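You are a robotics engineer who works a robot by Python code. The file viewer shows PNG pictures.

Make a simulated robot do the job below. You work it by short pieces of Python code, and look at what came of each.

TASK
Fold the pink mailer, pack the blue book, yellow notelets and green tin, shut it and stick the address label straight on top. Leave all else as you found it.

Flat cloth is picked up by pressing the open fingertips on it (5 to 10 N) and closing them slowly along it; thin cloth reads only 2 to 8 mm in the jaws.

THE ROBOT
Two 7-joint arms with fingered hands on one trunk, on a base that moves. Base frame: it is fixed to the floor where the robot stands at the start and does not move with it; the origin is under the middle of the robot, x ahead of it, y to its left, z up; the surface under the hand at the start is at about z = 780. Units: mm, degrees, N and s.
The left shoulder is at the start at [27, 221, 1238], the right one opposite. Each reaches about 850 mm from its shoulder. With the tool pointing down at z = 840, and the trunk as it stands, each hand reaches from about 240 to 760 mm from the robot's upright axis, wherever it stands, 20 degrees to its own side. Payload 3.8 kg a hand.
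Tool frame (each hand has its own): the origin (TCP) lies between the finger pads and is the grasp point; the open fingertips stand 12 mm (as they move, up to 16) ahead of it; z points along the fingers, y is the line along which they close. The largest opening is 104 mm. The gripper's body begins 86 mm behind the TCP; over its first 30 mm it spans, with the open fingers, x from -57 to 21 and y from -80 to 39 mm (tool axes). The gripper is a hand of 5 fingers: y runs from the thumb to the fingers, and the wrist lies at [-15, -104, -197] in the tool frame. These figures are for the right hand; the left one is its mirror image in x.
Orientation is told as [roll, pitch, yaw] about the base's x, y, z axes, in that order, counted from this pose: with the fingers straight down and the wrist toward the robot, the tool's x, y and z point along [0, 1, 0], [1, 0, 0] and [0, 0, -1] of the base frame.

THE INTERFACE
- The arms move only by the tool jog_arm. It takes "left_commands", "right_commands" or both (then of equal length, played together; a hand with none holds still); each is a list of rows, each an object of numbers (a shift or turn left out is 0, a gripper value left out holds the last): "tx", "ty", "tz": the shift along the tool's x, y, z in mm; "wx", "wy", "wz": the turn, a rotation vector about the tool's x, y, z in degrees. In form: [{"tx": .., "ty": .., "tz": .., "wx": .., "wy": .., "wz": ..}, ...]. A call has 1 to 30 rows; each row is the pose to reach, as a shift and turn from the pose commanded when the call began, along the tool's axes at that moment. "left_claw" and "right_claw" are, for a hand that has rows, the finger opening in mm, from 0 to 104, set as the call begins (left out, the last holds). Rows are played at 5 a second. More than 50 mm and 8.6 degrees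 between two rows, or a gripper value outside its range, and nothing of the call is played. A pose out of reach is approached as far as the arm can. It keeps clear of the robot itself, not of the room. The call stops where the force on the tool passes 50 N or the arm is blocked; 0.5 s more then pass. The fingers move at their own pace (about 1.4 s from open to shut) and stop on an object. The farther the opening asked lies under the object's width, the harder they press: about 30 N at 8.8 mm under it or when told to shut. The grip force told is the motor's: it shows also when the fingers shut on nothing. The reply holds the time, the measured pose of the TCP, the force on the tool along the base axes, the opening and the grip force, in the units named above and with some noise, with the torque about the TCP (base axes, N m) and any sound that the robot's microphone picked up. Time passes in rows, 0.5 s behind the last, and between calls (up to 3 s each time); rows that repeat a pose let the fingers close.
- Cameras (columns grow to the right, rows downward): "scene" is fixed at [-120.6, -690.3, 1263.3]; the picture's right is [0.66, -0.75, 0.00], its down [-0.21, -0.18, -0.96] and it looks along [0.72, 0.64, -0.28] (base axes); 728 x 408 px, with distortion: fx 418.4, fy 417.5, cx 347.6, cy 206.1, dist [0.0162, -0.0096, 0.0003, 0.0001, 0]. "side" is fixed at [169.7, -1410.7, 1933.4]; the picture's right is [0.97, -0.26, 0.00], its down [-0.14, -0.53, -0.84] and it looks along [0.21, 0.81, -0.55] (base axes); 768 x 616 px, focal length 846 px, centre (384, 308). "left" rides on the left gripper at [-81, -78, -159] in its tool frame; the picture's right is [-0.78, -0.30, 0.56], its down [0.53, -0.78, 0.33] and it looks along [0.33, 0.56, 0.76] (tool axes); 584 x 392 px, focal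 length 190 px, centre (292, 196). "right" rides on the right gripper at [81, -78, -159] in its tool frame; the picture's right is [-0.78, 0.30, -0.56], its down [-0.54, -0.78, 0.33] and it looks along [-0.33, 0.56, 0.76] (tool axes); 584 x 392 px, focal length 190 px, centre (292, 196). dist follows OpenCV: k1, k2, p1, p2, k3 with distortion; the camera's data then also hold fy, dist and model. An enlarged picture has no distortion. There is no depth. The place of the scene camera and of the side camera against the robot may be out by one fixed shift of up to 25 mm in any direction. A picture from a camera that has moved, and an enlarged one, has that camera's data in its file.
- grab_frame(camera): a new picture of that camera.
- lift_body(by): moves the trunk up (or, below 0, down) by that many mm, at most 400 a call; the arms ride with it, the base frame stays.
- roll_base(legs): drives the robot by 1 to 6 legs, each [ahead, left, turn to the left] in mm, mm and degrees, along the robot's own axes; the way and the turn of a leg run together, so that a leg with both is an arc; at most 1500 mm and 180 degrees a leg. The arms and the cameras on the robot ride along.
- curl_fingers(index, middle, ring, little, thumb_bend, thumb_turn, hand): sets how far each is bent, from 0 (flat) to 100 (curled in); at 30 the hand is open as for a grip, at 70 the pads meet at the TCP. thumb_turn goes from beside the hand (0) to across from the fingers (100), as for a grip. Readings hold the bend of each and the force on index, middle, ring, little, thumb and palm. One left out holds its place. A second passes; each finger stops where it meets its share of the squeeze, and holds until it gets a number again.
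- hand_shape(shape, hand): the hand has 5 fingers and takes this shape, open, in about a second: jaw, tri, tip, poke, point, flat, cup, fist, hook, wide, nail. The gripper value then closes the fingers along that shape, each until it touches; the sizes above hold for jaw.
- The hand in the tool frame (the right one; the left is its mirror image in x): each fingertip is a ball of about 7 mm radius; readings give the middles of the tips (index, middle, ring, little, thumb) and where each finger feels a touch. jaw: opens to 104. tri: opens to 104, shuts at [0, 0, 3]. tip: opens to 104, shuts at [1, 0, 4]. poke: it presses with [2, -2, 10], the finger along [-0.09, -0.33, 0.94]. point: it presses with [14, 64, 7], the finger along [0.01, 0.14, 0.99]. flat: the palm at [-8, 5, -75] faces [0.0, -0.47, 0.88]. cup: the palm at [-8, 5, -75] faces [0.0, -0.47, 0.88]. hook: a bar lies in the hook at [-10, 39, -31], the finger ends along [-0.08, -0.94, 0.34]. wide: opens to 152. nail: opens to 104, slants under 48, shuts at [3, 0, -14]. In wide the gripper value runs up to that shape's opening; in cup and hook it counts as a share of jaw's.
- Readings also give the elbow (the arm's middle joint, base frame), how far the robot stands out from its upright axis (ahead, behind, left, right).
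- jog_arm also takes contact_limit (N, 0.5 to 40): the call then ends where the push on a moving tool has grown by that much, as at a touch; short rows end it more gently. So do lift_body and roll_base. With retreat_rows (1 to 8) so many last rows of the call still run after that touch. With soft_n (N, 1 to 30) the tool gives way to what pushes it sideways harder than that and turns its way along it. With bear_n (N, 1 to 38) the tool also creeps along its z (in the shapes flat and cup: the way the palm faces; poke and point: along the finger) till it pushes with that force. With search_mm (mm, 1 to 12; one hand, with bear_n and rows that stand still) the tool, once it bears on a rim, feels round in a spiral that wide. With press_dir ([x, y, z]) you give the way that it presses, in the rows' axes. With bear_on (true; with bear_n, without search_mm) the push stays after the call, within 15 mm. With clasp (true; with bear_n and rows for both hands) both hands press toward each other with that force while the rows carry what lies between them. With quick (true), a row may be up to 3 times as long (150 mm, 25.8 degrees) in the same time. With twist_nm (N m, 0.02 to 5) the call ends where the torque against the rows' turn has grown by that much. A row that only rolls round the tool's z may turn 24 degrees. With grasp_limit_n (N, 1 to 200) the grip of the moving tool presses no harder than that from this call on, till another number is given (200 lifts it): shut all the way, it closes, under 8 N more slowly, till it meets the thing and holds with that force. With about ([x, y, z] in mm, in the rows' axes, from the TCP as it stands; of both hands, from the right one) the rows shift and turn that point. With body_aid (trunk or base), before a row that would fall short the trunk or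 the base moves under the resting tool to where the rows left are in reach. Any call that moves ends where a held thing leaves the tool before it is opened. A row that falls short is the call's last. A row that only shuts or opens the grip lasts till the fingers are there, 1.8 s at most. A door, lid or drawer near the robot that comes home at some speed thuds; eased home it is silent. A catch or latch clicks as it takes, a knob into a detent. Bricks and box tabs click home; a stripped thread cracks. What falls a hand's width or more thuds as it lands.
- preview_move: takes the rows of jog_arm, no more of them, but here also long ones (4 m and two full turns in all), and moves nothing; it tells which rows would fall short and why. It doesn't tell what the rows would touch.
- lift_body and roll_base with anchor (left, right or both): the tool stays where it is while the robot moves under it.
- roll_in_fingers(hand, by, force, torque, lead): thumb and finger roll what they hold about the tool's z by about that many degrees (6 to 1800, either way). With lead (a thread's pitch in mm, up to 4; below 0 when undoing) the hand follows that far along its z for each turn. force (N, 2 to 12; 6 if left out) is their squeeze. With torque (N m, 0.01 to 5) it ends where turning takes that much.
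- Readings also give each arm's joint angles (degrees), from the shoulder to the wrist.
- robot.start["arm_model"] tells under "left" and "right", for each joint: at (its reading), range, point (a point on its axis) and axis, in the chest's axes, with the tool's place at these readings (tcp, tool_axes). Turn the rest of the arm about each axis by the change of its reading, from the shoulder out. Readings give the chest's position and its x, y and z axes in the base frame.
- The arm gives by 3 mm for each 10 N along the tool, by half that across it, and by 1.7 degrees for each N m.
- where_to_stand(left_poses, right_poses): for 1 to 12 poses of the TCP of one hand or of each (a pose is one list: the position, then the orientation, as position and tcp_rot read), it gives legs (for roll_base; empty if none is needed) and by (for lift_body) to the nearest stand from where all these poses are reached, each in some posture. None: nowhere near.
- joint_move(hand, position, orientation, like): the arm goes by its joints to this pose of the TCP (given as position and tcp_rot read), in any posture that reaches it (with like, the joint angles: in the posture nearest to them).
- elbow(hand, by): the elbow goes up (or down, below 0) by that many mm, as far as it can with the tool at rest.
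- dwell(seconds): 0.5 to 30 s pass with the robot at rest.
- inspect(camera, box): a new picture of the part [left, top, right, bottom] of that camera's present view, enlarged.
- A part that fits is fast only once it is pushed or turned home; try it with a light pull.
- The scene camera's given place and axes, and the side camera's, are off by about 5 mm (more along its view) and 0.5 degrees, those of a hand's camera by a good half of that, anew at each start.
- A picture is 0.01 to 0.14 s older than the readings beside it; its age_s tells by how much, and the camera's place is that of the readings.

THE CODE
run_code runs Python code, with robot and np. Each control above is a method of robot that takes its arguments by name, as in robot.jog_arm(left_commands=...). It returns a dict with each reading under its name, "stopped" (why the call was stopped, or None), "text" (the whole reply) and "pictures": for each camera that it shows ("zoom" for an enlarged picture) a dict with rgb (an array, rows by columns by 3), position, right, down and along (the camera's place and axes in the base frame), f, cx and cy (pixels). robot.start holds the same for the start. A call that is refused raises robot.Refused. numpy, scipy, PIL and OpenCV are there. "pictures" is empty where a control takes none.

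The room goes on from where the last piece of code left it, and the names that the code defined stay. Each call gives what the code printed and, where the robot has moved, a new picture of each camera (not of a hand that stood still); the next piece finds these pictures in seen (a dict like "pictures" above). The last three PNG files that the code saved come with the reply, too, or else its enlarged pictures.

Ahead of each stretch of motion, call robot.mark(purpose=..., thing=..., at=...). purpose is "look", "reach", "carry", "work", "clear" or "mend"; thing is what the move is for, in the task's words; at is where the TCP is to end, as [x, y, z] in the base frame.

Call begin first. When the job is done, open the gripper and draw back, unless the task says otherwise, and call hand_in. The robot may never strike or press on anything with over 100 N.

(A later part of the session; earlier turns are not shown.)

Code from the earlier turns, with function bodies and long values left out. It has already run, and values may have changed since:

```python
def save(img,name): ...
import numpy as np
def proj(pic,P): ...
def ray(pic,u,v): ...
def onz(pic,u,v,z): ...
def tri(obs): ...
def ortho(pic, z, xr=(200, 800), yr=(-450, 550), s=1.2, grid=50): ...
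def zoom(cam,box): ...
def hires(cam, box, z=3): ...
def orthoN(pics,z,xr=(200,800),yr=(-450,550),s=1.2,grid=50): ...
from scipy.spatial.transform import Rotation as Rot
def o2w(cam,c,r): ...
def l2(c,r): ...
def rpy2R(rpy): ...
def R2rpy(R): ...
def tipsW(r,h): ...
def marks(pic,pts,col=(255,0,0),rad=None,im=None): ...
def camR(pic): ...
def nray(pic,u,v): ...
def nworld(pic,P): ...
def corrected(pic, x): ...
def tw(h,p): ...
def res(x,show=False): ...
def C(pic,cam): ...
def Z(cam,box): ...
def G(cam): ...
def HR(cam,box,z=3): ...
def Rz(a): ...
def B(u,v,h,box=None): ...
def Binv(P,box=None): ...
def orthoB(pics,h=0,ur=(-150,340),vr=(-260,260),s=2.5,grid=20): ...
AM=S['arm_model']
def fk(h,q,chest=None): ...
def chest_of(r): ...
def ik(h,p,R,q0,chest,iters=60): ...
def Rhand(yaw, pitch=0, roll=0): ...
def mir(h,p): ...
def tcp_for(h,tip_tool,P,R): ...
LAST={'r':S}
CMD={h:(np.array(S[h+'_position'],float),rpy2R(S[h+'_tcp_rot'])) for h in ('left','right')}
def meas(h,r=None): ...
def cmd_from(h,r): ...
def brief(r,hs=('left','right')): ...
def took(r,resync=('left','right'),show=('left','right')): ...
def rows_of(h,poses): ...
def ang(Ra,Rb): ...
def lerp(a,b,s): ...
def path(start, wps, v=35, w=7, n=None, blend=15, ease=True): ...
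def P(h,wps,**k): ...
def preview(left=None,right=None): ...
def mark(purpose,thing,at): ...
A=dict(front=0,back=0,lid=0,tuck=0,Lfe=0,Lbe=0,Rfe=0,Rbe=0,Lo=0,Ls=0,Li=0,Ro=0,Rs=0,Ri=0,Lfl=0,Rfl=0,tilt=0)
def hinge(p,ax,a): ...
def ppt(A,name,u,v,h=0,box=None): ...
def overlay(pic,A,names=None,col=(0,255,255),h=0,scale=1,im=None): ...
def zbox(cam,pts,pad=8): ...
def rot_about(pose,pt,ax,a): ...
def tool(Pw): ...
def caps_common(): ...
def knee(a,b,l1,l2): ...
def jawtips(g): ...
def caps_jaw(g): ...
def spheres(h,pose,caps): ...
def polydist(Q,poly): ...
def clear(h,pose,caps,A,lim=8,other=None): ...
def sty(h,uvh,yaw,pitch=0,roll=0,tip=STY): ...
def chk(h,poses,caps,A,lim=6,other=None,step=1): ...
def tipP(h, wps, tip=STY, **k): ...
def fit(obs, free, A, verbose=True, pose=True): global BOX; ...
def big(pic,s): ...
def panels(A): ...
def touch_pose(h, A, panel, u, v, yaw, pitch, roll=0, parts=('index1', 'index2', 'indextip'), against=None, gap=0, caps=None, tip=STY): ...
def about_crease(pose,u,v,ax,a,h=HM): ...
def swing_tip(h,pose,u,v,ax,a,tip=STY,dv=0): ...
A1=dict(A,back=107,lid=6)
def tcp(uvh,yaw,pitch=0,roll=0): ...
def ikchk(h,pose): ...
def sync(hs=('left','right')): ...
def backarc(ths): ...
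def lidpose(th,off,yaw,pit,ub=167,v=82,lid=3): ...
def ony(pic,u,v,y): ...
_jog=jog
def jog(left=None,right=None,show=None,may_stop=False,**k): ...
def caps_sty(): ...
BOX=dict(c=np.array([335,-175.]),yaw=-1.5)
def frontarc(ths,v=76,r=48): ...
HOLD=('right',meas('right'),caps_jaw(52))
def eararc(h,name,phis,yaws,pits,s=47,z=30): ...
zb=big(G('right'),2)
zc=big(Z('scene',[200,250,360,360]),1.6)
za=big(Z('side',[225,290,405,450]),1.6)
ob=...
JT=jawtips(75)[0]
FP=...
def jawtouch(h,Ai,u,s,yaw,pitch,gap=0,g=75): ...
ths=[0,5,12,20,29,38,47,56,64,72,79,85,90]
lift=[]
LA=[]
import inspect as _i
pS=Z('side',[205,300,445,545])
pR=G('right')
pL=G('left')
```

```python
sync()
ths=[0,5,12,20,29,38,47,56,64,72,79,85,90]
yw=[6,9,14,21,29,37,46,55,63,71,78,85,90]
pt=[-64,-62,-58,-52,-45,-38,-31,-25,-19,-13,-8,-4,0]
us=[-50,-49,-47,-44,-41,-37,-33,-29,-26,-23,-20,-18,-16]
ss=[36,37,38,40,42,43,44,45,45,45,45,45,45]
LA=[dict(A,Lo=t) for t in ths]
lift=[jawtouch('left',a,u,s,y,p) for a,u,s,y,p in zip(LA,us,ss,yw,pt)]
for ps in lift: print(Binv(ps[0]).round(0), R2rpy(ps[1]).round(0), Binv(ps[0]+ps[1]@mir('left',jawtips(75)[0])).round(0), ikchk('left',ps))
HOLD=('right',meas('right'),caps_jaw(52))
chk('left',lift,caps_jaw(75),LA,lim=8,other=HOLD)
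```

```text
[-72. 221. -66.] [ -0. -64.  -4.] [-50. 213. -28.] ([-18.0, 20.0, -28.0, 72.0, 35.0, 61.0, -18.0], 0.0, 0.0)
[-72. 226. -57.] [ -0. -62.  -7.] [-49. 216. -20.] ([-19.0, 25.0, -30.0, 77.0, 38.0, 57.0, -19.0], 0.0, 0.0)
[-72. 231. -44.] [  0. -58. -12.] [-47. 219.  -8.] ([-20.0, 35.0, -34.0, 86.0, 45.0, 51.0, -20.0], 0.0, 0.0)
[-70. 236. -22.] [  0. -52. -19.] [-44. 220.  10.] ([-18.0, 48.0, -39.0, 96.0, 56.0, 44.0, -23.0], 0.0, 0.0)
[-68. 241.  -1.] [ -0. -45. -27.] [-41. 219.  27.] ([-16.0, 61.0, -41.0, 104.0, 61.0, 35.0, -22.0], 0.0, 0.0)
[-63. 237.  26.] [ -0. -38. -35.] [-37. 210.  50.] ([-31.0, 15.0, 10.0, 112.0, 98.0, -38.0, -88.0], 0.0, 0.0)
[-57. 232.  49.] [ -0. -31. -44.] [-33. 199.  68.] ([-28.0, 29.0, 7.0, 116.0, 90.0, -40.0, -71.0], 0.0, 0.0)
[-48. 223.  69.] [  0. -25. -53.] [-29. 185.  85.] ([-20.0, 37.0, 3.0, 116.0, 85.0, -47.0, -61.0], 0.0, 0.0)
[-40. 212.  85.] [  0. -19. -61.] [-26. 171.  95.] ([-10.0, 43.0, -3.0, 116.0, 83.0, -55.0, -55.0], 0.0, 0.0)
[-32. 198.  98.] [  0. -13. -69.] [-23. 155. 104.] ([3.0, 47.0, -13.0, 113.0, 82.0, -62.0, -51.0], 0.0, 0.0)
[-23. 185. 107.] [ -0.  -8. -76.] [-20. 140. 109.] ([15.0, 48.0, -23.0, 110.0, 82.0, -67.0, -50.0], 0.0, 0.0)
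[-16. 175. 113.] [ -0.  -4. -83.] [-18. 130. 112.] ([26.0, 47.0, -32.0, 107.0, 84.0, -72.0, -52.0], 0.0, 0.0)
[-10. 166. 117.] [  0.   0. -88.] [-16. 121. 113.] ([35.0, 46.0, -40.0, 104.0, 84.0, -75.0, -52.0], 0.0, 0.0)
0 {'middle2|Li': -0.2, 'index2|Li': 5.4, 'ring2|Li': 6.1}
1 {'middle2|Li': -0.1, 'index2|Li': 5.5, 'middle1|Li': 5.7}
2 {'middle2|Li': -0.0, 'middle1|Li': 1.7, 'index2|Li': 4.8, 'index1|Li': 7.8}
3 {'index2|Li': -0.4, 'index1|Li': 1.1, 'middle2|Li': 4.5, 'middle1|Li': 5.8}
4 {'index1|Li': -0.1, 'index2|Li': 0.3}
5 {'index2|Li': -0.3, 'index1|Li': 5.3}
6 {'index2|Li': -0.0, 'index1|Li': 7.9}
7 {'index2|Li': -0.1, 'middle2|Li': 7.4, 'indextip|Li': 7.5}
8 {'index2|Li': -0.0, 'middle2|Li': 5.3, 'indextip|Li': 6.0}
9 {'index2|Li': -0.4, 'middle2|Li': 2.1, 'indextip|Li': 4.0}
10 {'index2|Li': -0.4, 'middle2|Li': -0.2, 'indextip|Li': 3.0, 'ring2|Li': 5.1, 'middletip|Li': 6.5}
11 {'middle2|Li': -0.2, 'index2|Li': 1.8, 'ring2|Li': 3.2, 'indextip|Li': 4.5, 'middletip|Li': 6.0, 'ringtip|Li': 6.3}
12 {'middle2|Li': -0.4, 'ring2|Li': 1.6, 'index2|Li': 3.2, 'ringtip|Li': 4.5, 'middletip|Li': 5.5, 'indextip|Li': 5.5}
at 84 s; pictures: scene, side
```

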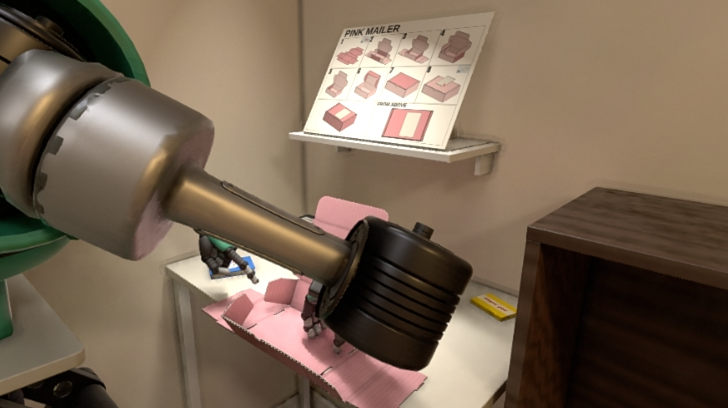

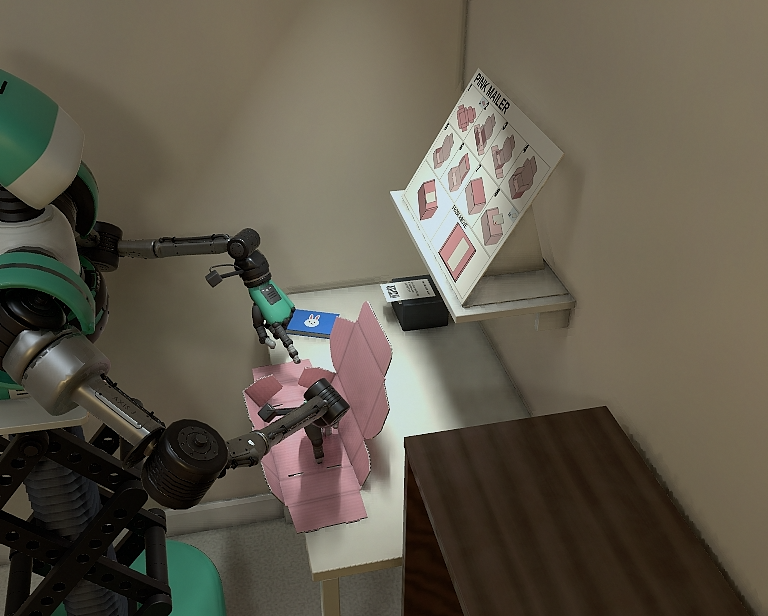

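```python
lift[4]=lerp(lift[3],lift[5],0.5); lift[4]=jawtouch('left',LA[4],-40,41,31,-44)
p0,R0=lift[0]
pre=(p0+np.array([-30,0,-7.]),R0); under=(p0+np.array([0,0,-5.]),R0)
w1=tcp((-100,240,25),-30,-22); w2=tcp((-118,228,-45),-12,-54)
app=P('left',[w1,w2,pre,under],v=40,w=8,blend=20)
print(len(app))
for ps in app: print(Binv(ps[0]).round(0), R2rpy(ps[1]).round(0))
chk('left',app,caps_jaw(75),A,lim=10,other=HOLD)
r=preview(left=app+lift)
```

```text
25
[-27. 251.  54.] [ 16.  74. -35.]
[-33. 250.  52.] [ 14.  66. -36.]
[-38. 249.  50.] [ 12.  58. -36.]
[-44. 249.  47.] [ 11.  50. -36.]
[-50. 248.  45.] [ 10.  43. -36.]
[-56. 247.  43.] [  9.  35. -35.]
[-62. 246.  40.] [  8.  27. -35.]
[-68. 245.  38.] [  7.  20. -34.]
[-74. 244.  36.] [  6.  12. -33.]
[-80. 243.  33.] [  5.   4. -32.]
[-85. 242.  30.] [  4.  -3. -31.]
[-91. 241.  27.] [  3. -11. -30.]
[-97. 240.  22.] [  2. -18. -28.]
[-102.  238.   14.] [  1. -26. -26.]
[-106.  236.    1.] [  1. -33. -22.]
[-110.  233.  -14.] [  2. -40. -19.]
[-114.  231.  -30.] [  1. -47. -14.]
[-114.  227.  -47.] [ -1. -43.  -8.]
[-113.  226.  -54.] [ -1. -36.  -6.]
[-110.  225.  -58.] [ -1. -28.  -4.]
[-108.  225.  -62.] [ -1. -20.  -3.]
[-105.  224.  -66.] [ -1. -12.  -2.]
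[-99. 223. -70.] [-0. -5. -1.]
[-86. 222. -72.] [-0.  0. -0.]
[-72. 221. -71.] [ 0.  0. -0.]
24 {'middle2|Li': 3.5, 'middle1|Li': 8.6, 'ring2|Li': 9.4, 'index2|Li': 9.7}
Traceback (most recent call last):
  File "code73", line 10, in <module>
    r=preview(left=app+lift)
  File "code13", line 61, in preview
    r=robot.preview_move(**a); print('preview:',r['text']); return r
Refused: the rows must be a list of 1 to 30 entries
at 84 s; pictures: none, as the robot has not moved
```

```python
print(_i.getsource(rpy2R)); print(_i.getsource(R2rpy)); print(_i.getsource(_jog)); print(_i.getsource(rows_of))
R0=np.array([[0,1,0],[1,0,0],[0,0,-1.]])
import types
used=set()
def allnames(c):
    s=set(c.co_names)
    for k in c.co_consts:
        if isinstance(k,types.CodeType): s|=allnames(k)
    return s
for n,f in list(globals().items()):
    if isinstance(f,types.FunctionType) and f.__code__.co_filename.startswith('code'): used|=allnames(f.__code__)
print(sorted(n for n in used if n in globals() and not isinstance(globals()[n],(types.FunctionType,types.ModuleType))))
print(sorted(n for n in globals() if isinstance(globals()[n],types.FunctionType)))
print(R2rpy(CMD['left'][1]),R2rpy(CMD['right'][1]))
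```

```text
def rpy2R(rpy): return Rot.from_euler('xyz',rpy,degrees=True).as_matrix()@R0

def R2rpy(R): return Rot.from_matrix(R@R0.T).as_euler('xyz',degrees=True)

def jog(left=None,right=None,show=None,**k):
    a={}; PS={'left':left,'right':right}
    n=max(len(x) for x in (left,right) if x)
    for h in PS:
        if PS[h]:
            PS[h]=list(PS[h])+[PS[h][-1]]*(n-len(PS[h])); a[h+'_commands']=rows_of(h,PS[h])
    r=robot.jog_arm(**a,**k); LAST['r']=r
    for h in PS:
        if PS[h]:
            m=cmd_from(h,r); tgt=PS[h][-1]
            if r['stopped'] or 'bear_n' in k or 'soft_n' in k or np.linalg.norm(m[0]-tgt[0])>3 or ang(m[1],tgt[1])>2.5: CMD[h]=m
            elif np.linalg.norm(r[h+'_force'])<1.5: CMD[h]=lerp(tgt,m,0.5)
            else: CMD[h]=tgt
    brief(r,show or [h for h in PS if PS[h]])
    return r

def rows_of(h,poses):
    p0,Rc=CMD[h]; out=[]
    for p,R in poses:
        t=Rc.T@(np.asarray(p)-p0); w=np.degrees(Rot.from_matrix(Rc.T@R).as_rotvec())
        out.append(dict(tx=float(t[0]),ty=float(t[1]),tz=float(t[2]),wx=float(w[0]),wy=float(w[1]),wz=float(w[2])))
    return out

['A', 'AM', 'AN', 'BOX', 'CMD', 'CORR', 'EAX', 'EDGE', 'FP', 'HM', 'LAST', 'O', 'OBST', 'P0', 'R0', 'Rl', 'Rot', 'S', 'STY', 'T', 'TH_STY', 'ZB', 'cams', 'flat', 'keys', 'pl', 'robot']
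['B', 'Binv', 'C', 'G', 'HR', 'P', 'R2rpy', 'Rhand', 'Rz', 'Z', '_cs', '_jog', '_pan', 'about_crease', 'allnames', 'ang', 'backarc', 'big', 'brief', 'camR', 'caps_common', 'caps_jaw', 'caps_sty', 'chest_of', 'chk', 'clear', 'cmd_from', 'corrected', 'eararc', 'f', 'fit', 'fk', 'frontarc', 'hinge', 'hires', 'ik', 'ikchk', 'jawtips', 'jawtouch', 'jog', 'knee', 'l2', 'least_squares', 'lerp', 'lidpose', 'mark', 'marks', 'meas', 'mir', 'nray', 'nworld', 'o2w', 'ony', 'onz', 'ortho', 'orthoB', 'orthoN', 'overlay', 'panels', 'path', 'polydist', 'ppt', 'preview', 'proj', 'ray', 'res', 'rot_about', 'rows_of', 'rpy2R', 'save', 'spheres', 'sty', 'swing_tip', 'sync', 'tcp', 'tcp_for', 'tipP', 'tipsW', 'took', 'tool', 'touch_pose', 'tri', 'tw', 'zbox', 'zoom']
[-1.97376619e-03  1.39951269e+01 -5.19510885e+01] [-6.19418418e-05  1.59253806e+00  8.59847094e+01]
at 84 s; pictures: none, as the robot has not moved
```

```python
pa,Ra=lift[0]
pre=(pa+np.array([-30,0,-7.]),Ra); under=(pa+np.array([0,0,-5.]),Ra)
w1=tcp((-100,240,25),-30,-22); w2=tcp((-118,228,-45),-12,-54)
app=P('left',[w1,w2,pre,under],v=40,w=8,blend=20)
print(len(app))
def show(ps_):
    for i,ps in enumerate(ps_): print(i,Binv(ps[0]).round(0), (R2rpy(ps[1])-[0,0,BOX['yaw']]).round(0))
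show(app)
chk('left',app,caps_jaw(75),A,lim=10,other=HOLD)
r=preview(left=app+lift)
```

```text
14
0 [-30. 251.  53.] [  1.  11. -52.]
1 [-44. 249.  48.] [  1.   5. -48.]
2 [-57. 247.  42.] [  2.  -2. -44.]
3 [-71. 244.  37.] [  2.  -8. -39.]
4 [-84. 242.  31.] [  1. -15. -35.]
5 [-95. 240.  23.] [  1. -21. -31.]
6 [-103.  238.   12.] [  1. -28. -27.]
7 [-107.  235.   -2.] [  1. -34. -24.]
8 [-111.  233.  -17.] [  2. -41. -20.]
9 [-114.  230.  -31.] [  1. -48. -16.]
10 [-115.  228.  -47.] [  1. -54. -12.]
11 [-107.  224.  -64.] [  0. -61.  -8.]
12 [-86. 222. -72.] [  0. -64.  -6.]
13 [-72. 221. -71.] [  0. -64.  -6.]
8 {'middletip|Li': 6.1, 'indextip|Li': 9.8, 'ringtip|Li': 9.9}
9 {'middletip|Li': 8.6, 'ringtip|Li': 9.9}
13 {'middle2|Li': 3.5, 'middle1|Li': 8.6, 'ring2|Li': 9.4, 'index2|Li': 9.7}
preview: every row is in reach
left fingertips at the last pose, as now bent (base frame): [[309.0, -102.0, 926.0], [327.0, 2.0, 959.0], [342.0, 6.0, 964.0], [354.0, 6.0, 968.0], [295.0, -42.0, 937.0]]
at 84 s; pictures: scene, side
```

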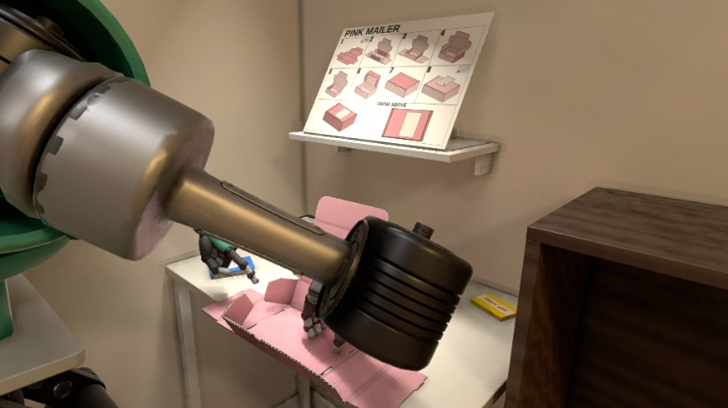

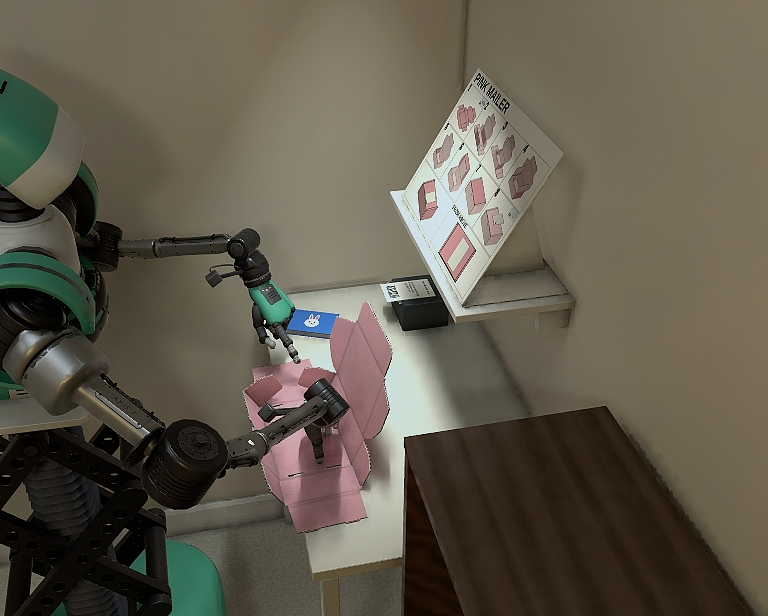

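```python
w1=tcp((-106,240,25),-30,-22); w2=tcp((-125,228,-45),-12,-54); pre=(pa+np.array([-34,0,-7.]),Ra)
app=P('left',[w1,w2,pre,under],v=40,w=8,blend=20)
chk('left',app,caps_jaw(75),A,lim=10,other=HOLD)
mark('reach','left side wall of the pink mailer',under[0])
r=jog(left=app,left_claw=75,show=['left','right'])
print(Binv(tipsW(r,'left')).round(1)); print(r['left_joint angles'])
pS=Z('side',[205,300,445,545]); pL=G('left')
save(overlay(pS,A),'s.png'); save(overlay(pL,A,scale=2),'l.png')
```

```text
13 {'middle2|Li': 3.5, 'middle1|Li': 8.6, 'ring2|Li': 9.4, 'index2|Li': 9.7}
t 87.4 stopped: None
  left p [253.9, 47.1, 712.6] uvh [-72.1 220.5 -71. ] rot [0.3, -64.2, -4.4] F [-0.3, -0.2, -0.5] gap 74.5 grip 0.2 ff [0.0, 0.4, 0.1, 0.0, 0.0, 0.0] q [-17, 20, -30, 70, 36, 62, -18]
  right p [350.9, -219.6, 795.6] uvh [ 14.7 -49.6  12. ] rot [-0.5, 0.0, 85.8] F [0.9, 2.3, 23.8] gap 53.0 grip 0.1 ff [12.1, 7.5, 0.0, 0.0, 4.1, 0.0] q [56, 41, -79, 86, 94, -48, -56]
  | left joints allow a turn about the tool's z of: [250.0, 0.0]
[[ -49.6  211.3  -32.2]
 [ -47.6  228.9  -32.7]
 [ -48.9  246.8  -30.1]
 [ -59.2  261.6  -25.2]
 [ -88.9  222.5 -112.6]]
[-17.0, 20.3, -29.8, 70.0, 35.8, 62.1, -18.1]
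at 87 s; pictures: scene, left, side, s.png, l.png
```

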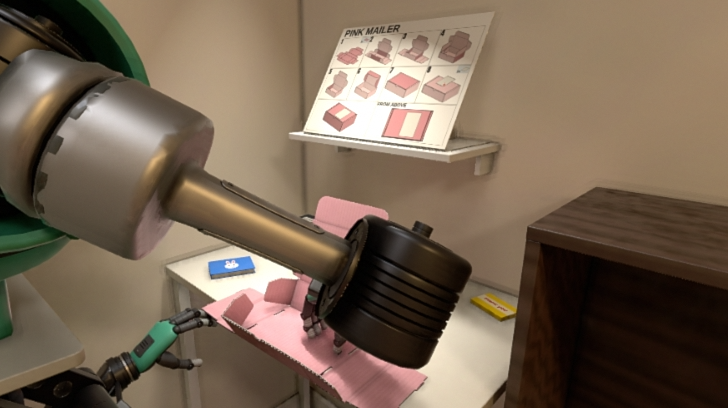

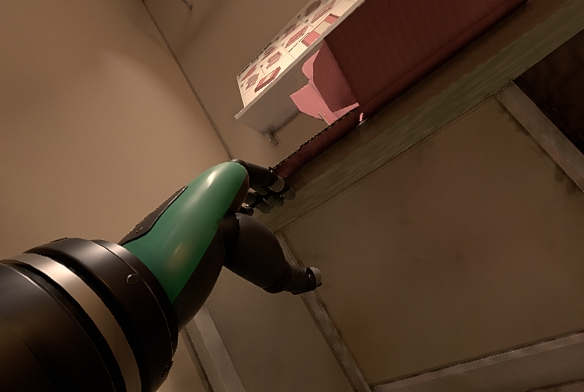

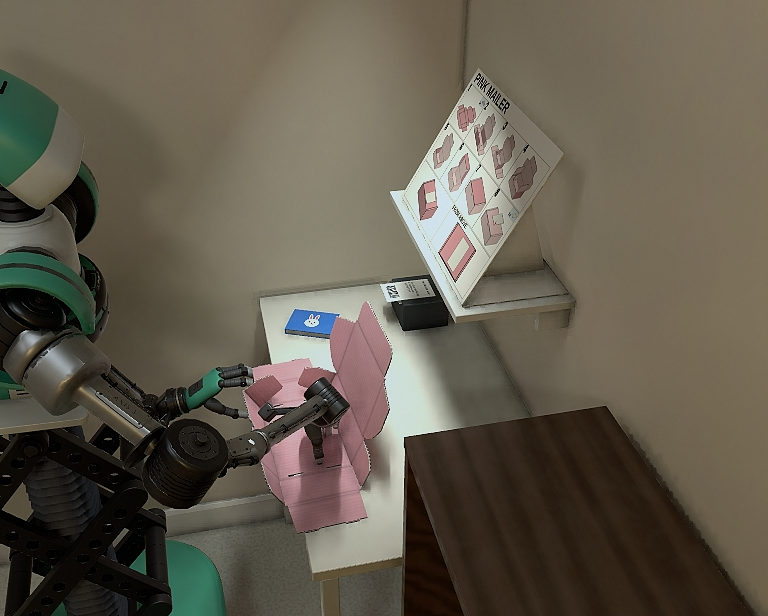

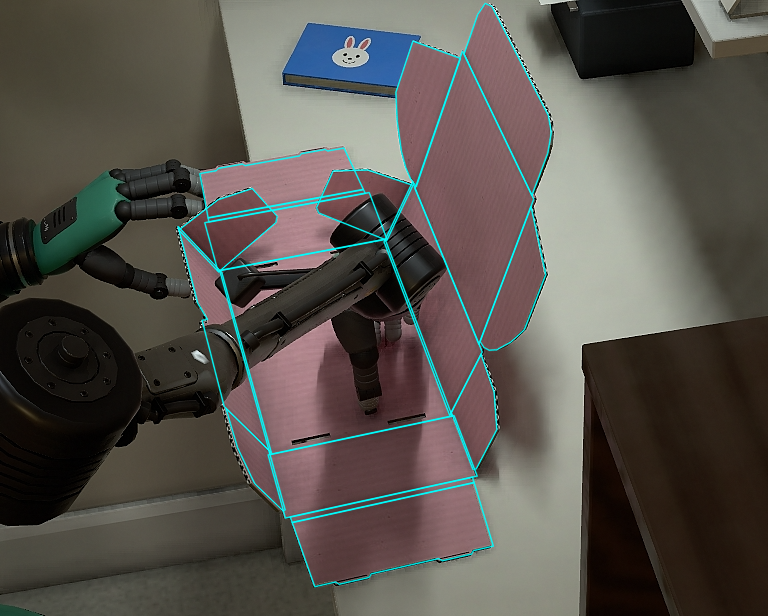

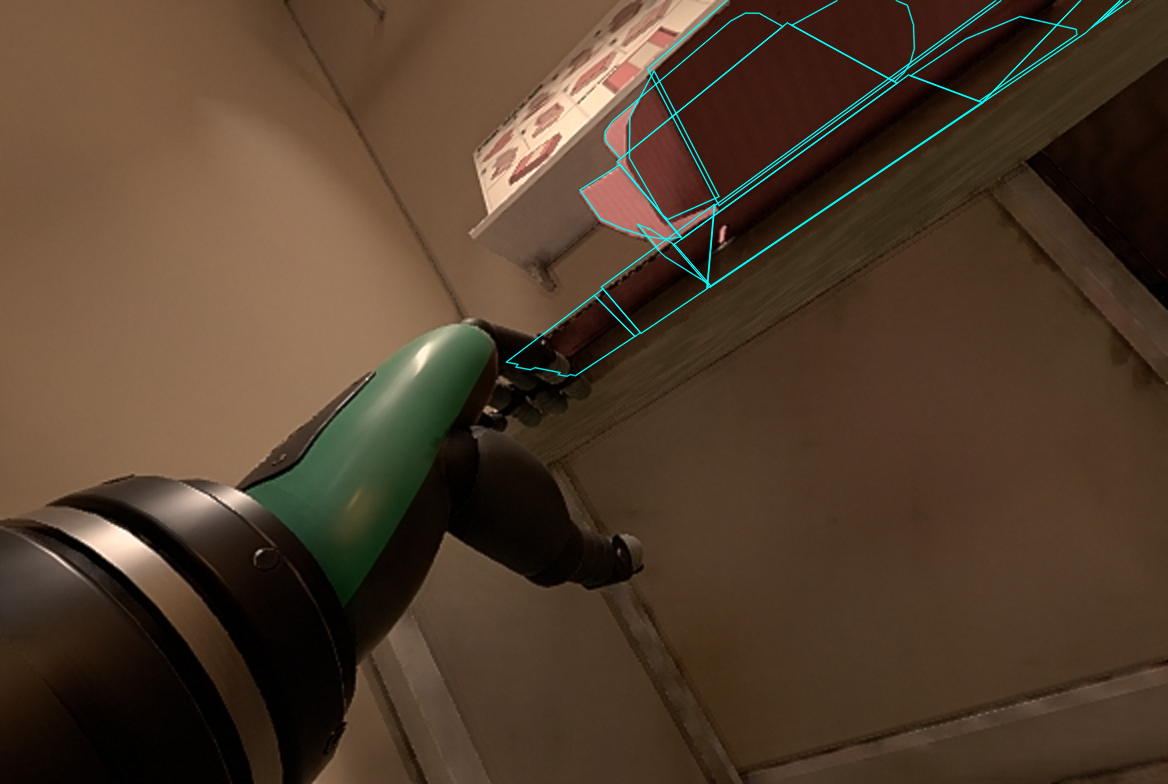

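```python
def sideA(n,o,al): return dict(A,**{n+'o':o,n+'s':al/2,n+'i':al/2})
LA2=[sideA('L',90,al) for al in (10,20)]
roll0=[jawtouch('left',a,-16,45,90,p) for a,p in zip(LA2,(0,0))]
show(roll0); chk('left',roll0,caps_jaw(75),LA2,lim=8,other=HOLD)
seq=lift+roll0
mark('work','left side wall of the pink mailer',seq[-1][0])
r=jog(left=seq,show=['left','right'])
print(Binv(tipsW(r,'left')).round(1)); print(r['left_touch'])
pS=Z('side',[205,300,445,545]); pL=G('left'); pR=G('right')
A1=LA2[-1]
save(overlay(pS,A1),'s.png'); save(overlay(pL,A1,scale=2),'l.png'); save(overlay(pR,A1,scale=2),'r.png')
```

```text
0 [-10. 154. 118.] [  0.   0. -90.]
1 [-10. 143. 117.] [  0.   0. -90.]
0 {'middle2|Li': -0.4, 'ring2|Li': 1.2, 'ringtip|Li': 1.7, 'middletip|Li': 1.9, 'indextip|Li': 2.0, 'index2|Li': 2.2}
1 {'middletip|Li': -0.1, 'indextip|Li': -0.0, 'middle2|Li': 0.1, 'ringtip|Li': 0.4, 'ring2|Li': 1.8, 'index2|Li': 2.1}
Traceback (most recent call last):
  File "code77", line 8, in <module>
    r=jog(left=seq,show=['left','right'])
  File "code55", line 4, in jog
    r=_jog(left=left,right=right,show=show,**k)
  File "code13", line 68, in jog
    r=robot.jog_arm(**a,**k); LAST['r']=r
Refused: row 4 steps farther than a row can; nothing moved
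at 87 s; pictures: scene, side
```

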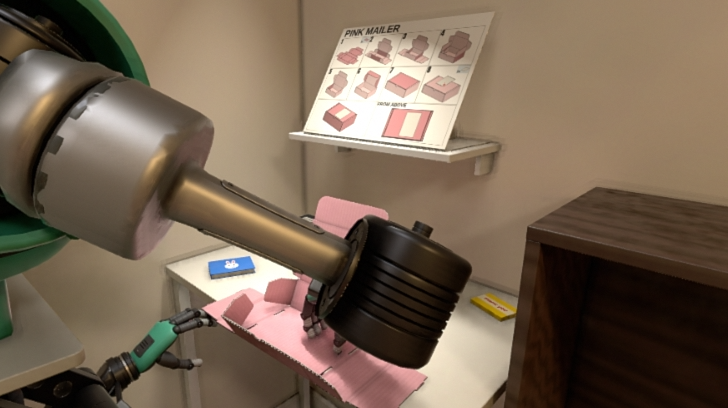

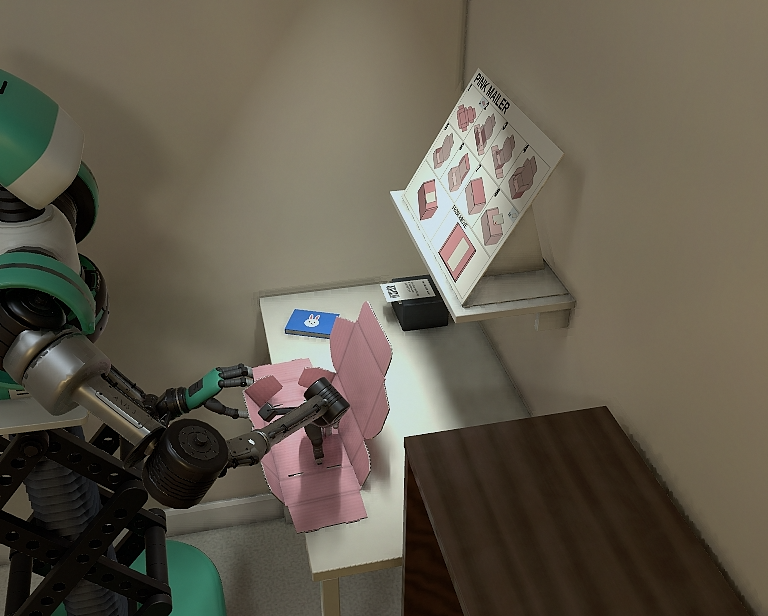

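```python
seq=P('left',lift[1:]+roll0,v=16,w=7,blend=0); print(len(seq))
mark('work','left side wall of the pink mailer',seq[-1][0])
r=jog(left=seq,show=['left','right'])
print(Binv(tipsW(r,'left')).round(1)); print(r['left_touch'])
pS=Z('side',[205,300,445,545]); pL=G('left'); pR=G('right')
A1=LA2[-1]
save(overlay(pS,A1),'s.png'); save(overlay(pL,A1,scale=2),'l.png'); save(overlay(pR,A1,scale=2),'r.png')
```

```text
20
t 89.3 stopped: stopped in row 8 (left hand): the arm was blocked (forearm on something outside); the commanded pose is now the measured one
  left p [261.1, 67.8, 785.4] uvh [-64.1 241.    1.8] rot [-0.3, -43.7, -28.5] F [-0.3, 0.9, 0.0] gap 73.9 grip 0.1 ff [1.1, 0.0, 0.0, 0.0, 0.0, 0.1] q [-25, 54, -26, 105, 44, 26, -9]
  right p [351.8, -220.3, 795.5] uvh [ 15.6 -50.4  11.9] rot [-0.5, -0.8, 85.6] F [-0.2, -0.9, 2.3] gap 51.4 grip 0.0 ff [0.0, 1.9, 0.0, 0.0, 0.9, 0.0] q [56, 42, -79, 86, 94, -48, -56]
  | left joints allow a turn about the tool's z of: [220.0, -50.0]
  | the left forearm leant on something, up to 30 N
  | stops so far: 1
  | stopped in row 8 (left hand): the arm was blocked (forearm on something outside); the commanded pose is now the measured one
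Traceback (most recent call last):
  File "code78", line 4, in <module>
    r=jog(left=seq,show=['left','right'])
  File "code55", line 5, in jog
    if r['stopped'] and not may_stop and 'contact_limit' not in k: raise RuntimeError('stopped early')
                                                                   ^^^^^^^^^^^^^^^^^^^^^^^^^^^^^^^^^^^
RuntimeError: stopped early
at 89 s; pictures: scene, left, side
```

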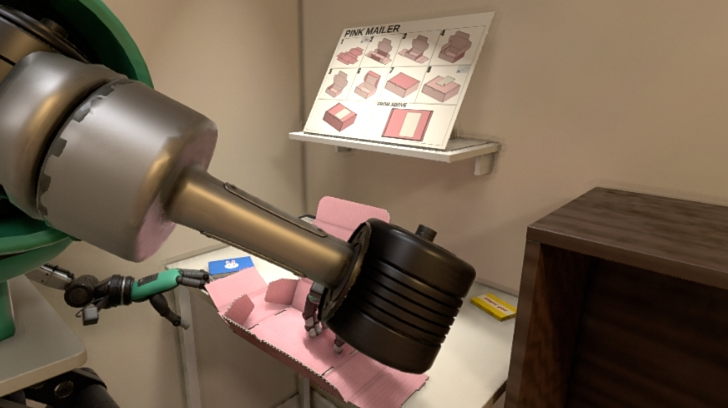

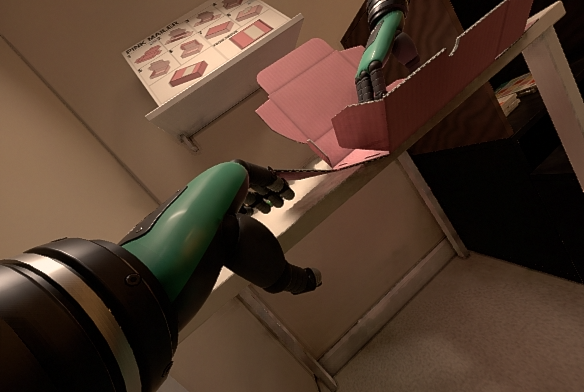

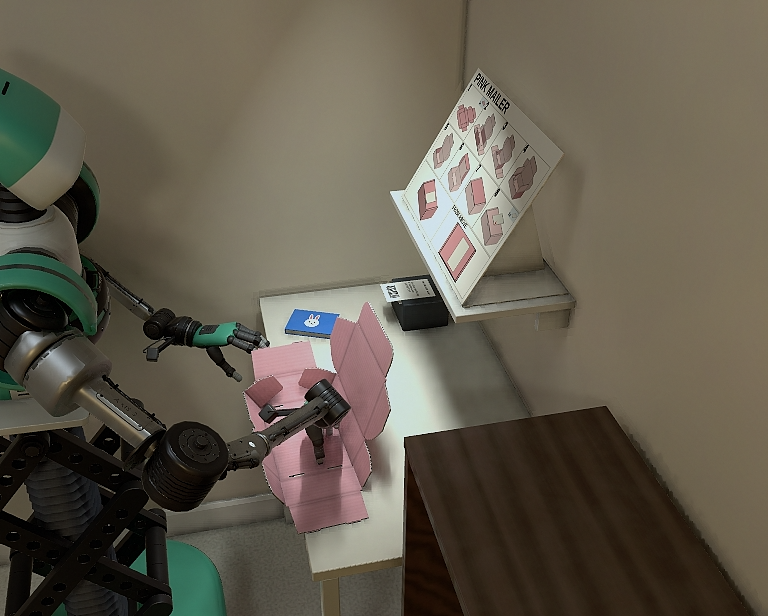

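```python
r=LAST['r']; print(r['text'])
q=np.array(r['left_joint angles']); pp,RR,pts,axs=fk('left',q,chest_of(r)); print(pts.round(0))
pS=Z('side',[20,180,380,470]); save(pS['rgb'],'s.png')
pS2=Z('side',[205,300,445,545]); pR=G('right'); pL=G('left')
A1=dict(A,Lo=24,Ls=3,Li=3)
save(overlay(pS2,A1),'s2.png'); save(overlay(pR,A1,scale=2),'r.png')
```

```text
t: 89.3
left_position: [261.1, 67.8, 785.4]
left_tcp_rot: [-0.3, -43.7, -28.5]
left_force: [-0.3, 0.9, 0.0]
left_wrist_torque: [-0.08, 0.02, 0.0]
left_finger_gap: 73.9
left_gripper_force: 0.1
left_shape: jaw
left_bend: [41.0, 41.0, 41.0, 42.0, 42.0, 99.0]
left_finger forces: [1.1, 0.0, 0.0, 0.0, 0.0, 0.1]
left_fingertips: [[-6.6, 45.1, 4.2], [11.1, 44.6, 4.4], [28.7, 45.6, 0.4], [42.3, 44.8, -12.4], [0.0, -44.8, 2.9]]
left_touch: [[-14.7, 52.4, -32.0], -, -, -, -]
left_joint angles: [-25.0, 54.4, -25.8, 105.4, 43.8, 26.4, -9.1]
left_elbow: [-137.7, 311.6, 1062.0]
right_position: [351.8, -220.3, 795.5]
right_tcp_rot: [-0.5, -0.8, 85.6]
right_force: [-0.2, -0.9, 2.3]
right_wrist_torque: [0.01, -0.01, 0.01]
right_finger_gap: 51.4
right_gripper_force: 0.0
right_shape: jaw
right_bend: [50.0, 50.0, 50.0, 50.0, 50.0, 100.0]
right_finger forces: [0.0, 1.9, 0.0, 0.0, 0.9, 0.0]
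right_fingertips: [[5.2, 33.1, 3.2], [-9.8, 33.3, 5.1], [-26.6, 34.6, 0.9], [-42.1, 36.2, -12.1], [0.2, -34.3, 2.7]]
right_touch: [-, [-7.3, 33.0, 13.3], -, -, [3.1, -38.3, 12.1]]
right_joint angles: [55.5, 41.8, -78.9, 86.2, 94.2, -47.5, -56.0]
right_elbow: [120.1, -531.5, 1095.2]
left joints allow a turn about the tool's z of: [220.0, -50.0]
the left forearm leant on something, up to 30 N
trunk travel left (down, up): [-310.0, 146.0]
robot x, y, heading: [-100.1, -139.1, 0.3]
stands out: [514.0, 388.0, 529.0, 467.0]
chest position: [-112.1, -139.1, 1238.4]
chest axes: [[0.9983, 0.0061, -0.058], [-0.0061, 1.0, 0.0007], [0.0581, -0.0003, 0.9983]]
stops so far: 1
stopped in row 8 (left hand): the arm was blocked (forearm on something outside); the commanded pose is now the measured one
[[ -73.   13. 1236.]
 [ -74.   82. 1236.]
 [ -98.  153. 1192.]
 [-137.  312. 1065.]
 [ -69.  285.  984.]
 [  82.  184.  856.]
 [ 130.  158.  847.]]
at 89 s; pictures: s.png, s2.png, r.png
```

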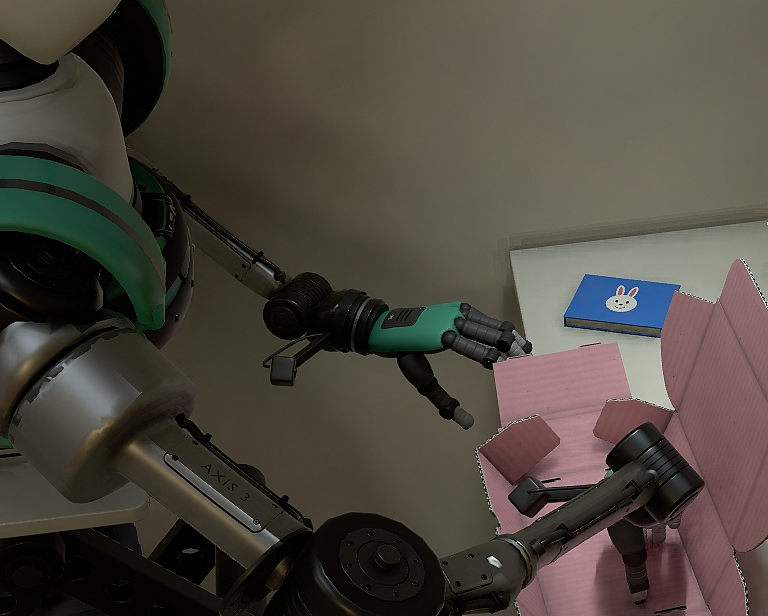

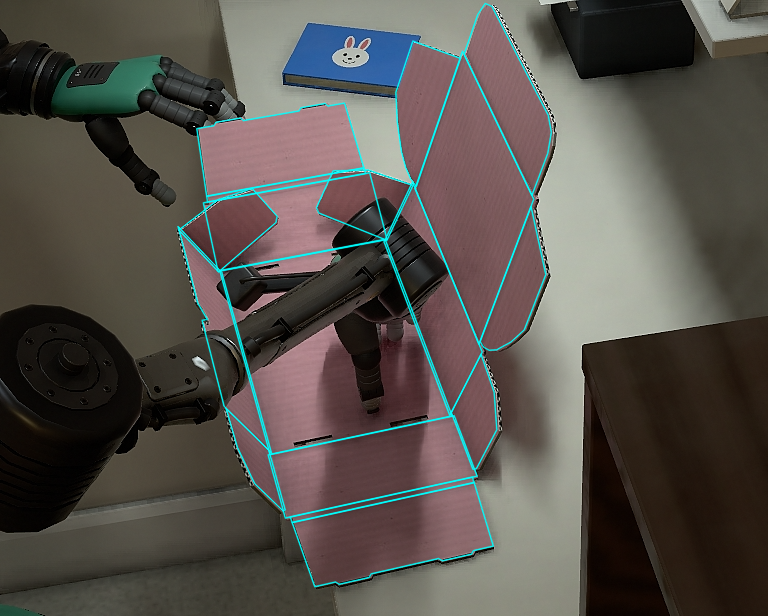

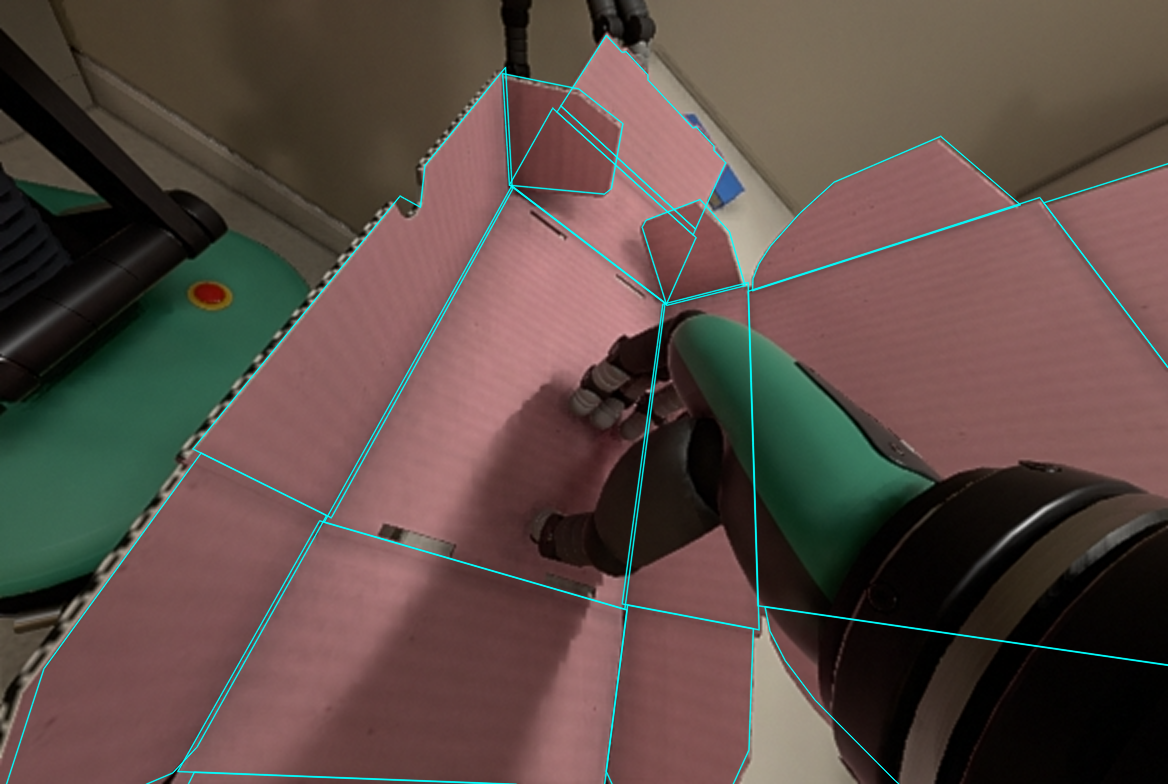

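```python
def simq(h,poses,q0,chest,k=0.0,lam=1e-3,sub=4,start=None,W=None,sc=300):
    lim=np.array(AM[h]['range']); q=np.array(q0,float); mid=lim.mean(1); half=(lim[:,1]-lim[:,0])/2
    out=[]; prev=start or fk(h,q,chest)[:2]
    for ps in poses:
        for j in range(sub):
            p,R=lerp(prev,ps,(j+1)/sub)
            for it in range(4):
                pp,RR,pts,axs=fk(h,q,chest)
                e=np.concatenate([(p-pp)/sc,Rot.from_matrix(R@RR.T).as_rotvec()])
                J=np.vstack([np.cross(axs,pp-pts).T/sc,axs.T])
                Jp=J.T@np.linalg.inv(J@J.T+lam*np.eye(6))
                s=(q-mid)/half
                dq=np.degrees(Jp@e-(np.eye(7)-np.linalg.pinv(J)@J)@(k*s)*(it==0))
                q=np.clip(q+dq,lim[:,0],lim[:,1])
        prev=ps; out.append((q.copy(),fk(h,q,chest)[2][3]))
    return out
ch=chest_of(LAST['r'])
for k in (0,0.01,0.03):
    print('k',k)
    o=simq('left',app,[10.4,41.2,-18.8,111.2,51.6,-79.3,-24.0],ch,k)
    print(' app end',o[-1][0].round(0),'max elbow y',max(e[1] for _,e in o).round(0))
    o=simq('left',seq,[-17.0,20.3,-29.8,70.0,35.8,62.1,-18.1],ch,k)
    for i in (3,5,6,7,8,9,11,13,16,19): print('  ',i,o[i][0].round(0),o[i][1].round(0))
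show(seq)
```

```text
k 0
 app end [-17.  20. -30.  70.  36.  62. -18.] max elbow y 277.0
   3 [-26.  41. -26.  97.  41.  37. -15.] [-163.  264. 1024.]
   5 [-25.  54. -26. 105.  42.  26.  -8.] [-137.  312. 1066.]
   6 [-25.  59. -24. 110.  44.  21.  -7.] [-128.  326. 1083.]
   7 [-23.  65. -25. 113.  44.  16.  -4.] [-112.  341. 1103.]
   8 [-15.  72. -31. 115.  42.  13.   4.] [ -83.  356. 1131.]
   9 [  5.  79. -48. 117.  31.  10.  20.] [ -54.  364. 1158.]
   11 [  66.   80. -103.  117.  -26.   11.   84.] [  -7.  365. 1194.]
   13 [  89.   72. -119.  114.  -52.   21.  113.] [  37.  353. 1214.]
   16 [  98.   58. -120.  106.  -57.   37.  119.] [ 104.  316. 1235.]
   19 [  99.   51. -120.  105.  -59.   38.  123.] [ 129.  295. 1241.]
k 0.01
 app end [-18.  18. -26.  70.  31.  61. -16.] max elbow y 282.0
   3 [-26.  41. -26.  97.  40.  37. -14.] [-164.  263. 1024.]
   5 [-25.  54. -25. 105.  41.  26.  -7.] [-139.  311. 1065.]
   6 [-26.  59. -24. 110.  42.  21.  -6.] [-130.  325. 1082.]
   7 [-24.  64. -24. 113.  43.  16.  -2.] [-114.  340. 1102.]
   8 [-16.  72. -30. 115.  41.  12.   5.] [ -85.  356. 1130.]
   9 [  4.  79. -48. 117.  31.  10.  21.] [ -55.  364. 1157.]
   11 [  65.   80. -102.  117.  -27.   11.   85.] [  -7.  365. 1193.]
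   13 [  87.   72. -117.  114.  -53.   22.  114.] [  36.  354. 1212.]
   16 [  95.   58. -116.  106.  -60.   38.  120.] [ 101.  318. 1227.]
   19 [  95.   52. -115.  105.  -63.   40.  125.] [ 125.  299. 1230.]
k 0.03
 app end [-20.  14. -20.  70.  24.  59. -13.] max elbow y 295.0
   3 [-26.  40. -25.  97.  39.  37. -13.] [-166.  261. 1023.]
   5 [-26.  53. -24. 105.  39.  25.  -6.] [-142.  309. 1063.]
   6 [-26.  58. -22. 110.  40.  20.  -4.] [-134.  323. 1079.]
   7 [-25.  63. -23. 113.  40.  15.  -0.] [-117.  338. 1100.]
   8 [-17.  72. -29. 115.  38.  12.   7.] [ -87.  355. 1128.]
   9 [  3.  78. -46. 117.  29.  10.  22.] [ -56.  364. 1156.]
   11 [  64.   80. -100.  117.  -28.   11.   86.] [  -8.  365. 1192.]
   13 [  84.   73. -113.  114.  -55.   23.  116.] [  33.  354. 1207.]
   16 [  89.   60. -109.  106.  -64.   41.  122.] [  95.  321. 1213.]
   19 [  87.   54. -105.  105.  -69.   44.  127.] [ 117.  304. 1207.]
0 [-72. 223. -64.] [  0. -63.  -8.]
1 [-72. 229. -50.] [  0. -60. -12.]
2 [-71. 233. -35.] [  0. -56. -17.]
3 [-70. 237. -21.] [  0. -52. -22.]
4 [-68. 239. -11.] [  0. -47. -27.]
5 [-66. 241.   1.] [  0. -43. -32.]
6 [-65. 239.  15.] [  0. -40. -35.]
7 [-62. 236.  30.] [  0. -37. -39.]
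8 [-58. 233.  43.] [  0. -33. -44.]
9 [-54. 229.  56.] [  0. -29. -49.]
10 [-48. 223.  69.] [  0. -25. -55.]
11 [-43. 216.  79.] [  0. -21. -60.]
12 [-38. 208.  88.] [  0. -17. -65.]
13 [-32. 199.  97.] [  0. -13. -71.]
14 [-26. 189. 104.] [  0.  -9. -76.]
15 [-20. 180. 110.] [  0.  -6. -82.]
16 [-13. 171. 114.] [  0.  -2. -87.]
17 [-10. 159. 118.] [  0.   0. -90.]
18 [-10. 149. 118.] [  0.   0. -90.]
19 [-10. 143. 117.] [  0.   0. -90.]
at 89 s; pictures: none, as the robot has not moved
```

```python
def swivel(h,q0,chest,dz):
    q=np.array(q0,float); p,R,pts,_=fk(h,q,chest); z1=pts[3][2]+dz; lim=np.array(AM[h]['range'])
    for it in range(400):
        pp,RR,pts,axs=fk(h,q,chest)
        if abs(pts[3][2]-z1)<1: break
        e=np.concatenate([(p-pp)/300,Rot.from_matrix(R@RR.T).as_rotvec()])
        J=np.vstack([np.cross(axs,pp-pts).T/300,axs.T]); n=np.linalg.svd(J)[2][-1]
        g=np.array([np.cross(axs[i],pts[3]-pts[i])[2] if i<3 else 0 for i in range(7)])@n
        q=np.clip(q+np.degrees(np.linalg.pinv(J)@e+0.01*n*np.sign(g)*np.sign(z1-pts[3][2])),lim[:,0],lim[:,1])
    return q,pts[3]
qn=LAST['r']['left_joint angles']
for dz in (0,-30,-50,-70,-90):
    q1,e1=swivel('left',qn,ch,dz); print('dz',dz,q1.round(0),e1.round(0))
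    o=simq('left',seq[6:],q1,ch)
    for i in (0,2,4,6,8,10,13): print('    ',i,o[i][0].round(0),o[i][1].round(0))
```

```text
dz 0 [-25.  54. -26. 105.  44.  26.  -9.] [-137.  312. 1065.]
     0 [-25.  60. -25. 110.  45.  21.  -7.] [-127.  328. 1084.]
     2 [-14.  73. -32. 115.  43.  13.   3.] [ -83.  356. 1132.]
     4 [ 37.  81. -78. 117.   4.   9.  51.] [ -29.  367. 1179.]
     6 [  82.   76. -115.  116.  -43.   16.  103.] [  15.  360. 1205.]
     8 [  94.   67. -121.  112.  -55.   27.  118.] [  61.  343. 1223.]
     10 [  98.   57. -120.  106.  -57.   37.  119.] [ 104.  316. 1236.]
     13 [  99.   51. -120.  105.  -59.   38.  122.] [ 129.  295. 1243.]
dz -30 [-32.  41. -11. 105.   5.  21.  20.] [-180.  268. 1036.]
     0 [-31.  48. -12. 110.   6.  16.  24.] [-165.  295. 1056.]
     2 [-23.  66. -20. 115.   9.  10.  34.] [-108.  345. 1110.]
     4 [ 24.  80. -64. 117. -10.   9.  64.] [ -36.  366. 1171.]
     6 [ 63.  77. -94. 116. -55.  19. 112.] [   3.  361. 1188.]
     8 [ 73.  70. -96. 112. -67.  33. 125.] [  43.  347. 1189.]
     10 [ 78.  61. -96. 106. -70.  46. 125.] [  86.  324. 1190.]
     13 [ 80.  55. -97. 105. -73.  47. 129.] [ 111.  306. 1189.]
dz -50 [-33.  30.  -3. 105. -27.  23.  46.] [-202.  227. 1016.]
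     0 [-33.  39.  -5. 110. -27.  18.  51.] [-188.  264. 1036.]
     2 [-27.  61. -13. 115. -25.  11.  63.] [-126.  333. 1093.]
     4 [  7.  78. -44. 117. -32.  11.  84.] [ -50.  364. 1156.]
     6 [ 37.  76. -66. 116. -66.  23. 119.] [ -13.  360. 1164.]
     8 [ 47.  69. -67. 112. -77.  41. 129.] [  24.  345. 1149.]
     10 [ 55.  59. -68. 106. -81.  56. 128.] [  67.  320. 1137.]
     13 [ 58.  53. -70. 105. -85.  59. 132.] [  91.  301. 1131.]
dz -70 [-33.  18.   5. 105. -54.  30.  65.] [-216.  172.  996.]
     0 [-34.  27.   2. 110. -57.  25.  74.] [-208.  214. 1011.]
     2 [-30.  49.  -5. 115. -62.  18.  94.] [-156.  302. 1060.]
     4 [-15.  67. -18. 117. -67.  20. 111.] [ -86.  348. 1112.]
     6 [  6.  67. -30. 116. -80.  35. 126.] [ -44.  347. 1113.]
     8 [ 22.  60. -36. 112. -89.  53. 131.] [-1.00e+00  3.26e+02  1.09e+03]
     10 [ 35.  51. -42. 106. -93.  68. 129.] [  47.  298. 1078.]
     13 [ 39.  46. -46. 105. -97.  72. 131.] [  70.  277. 1071.]
dz -90 [-30.  -0.  17. 105. -78.  45.  76.] [-209.   88.  976.]
     0 [-30.   5.  15. 110. -84.  44.  86.] [-211.  114.  979.]
     2 [-28.  16.  12. 115. -95.  47. 105.] [-193.  168.  982.]
     4 [ -19.   26.    8.  117. -101.   57.  117.] [-148.  213.  985.]
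     6 [  -8.   33.    1.  116. -104.   67.  125.] [-92. 240. 990.]
     8 [   7.   35.   -9.  112. -106.   77.  128.] [-30. 247. 997.]
     10 [  20.   33.  -19.  106. -108.   87.  126.] [  25.  236. 1007.]
     13 [  25.   30.  -25.  105. -111.   89.  127.] [  47.  219. 1007.]
at 89 s; pictures: none, as the robot has not moved
```

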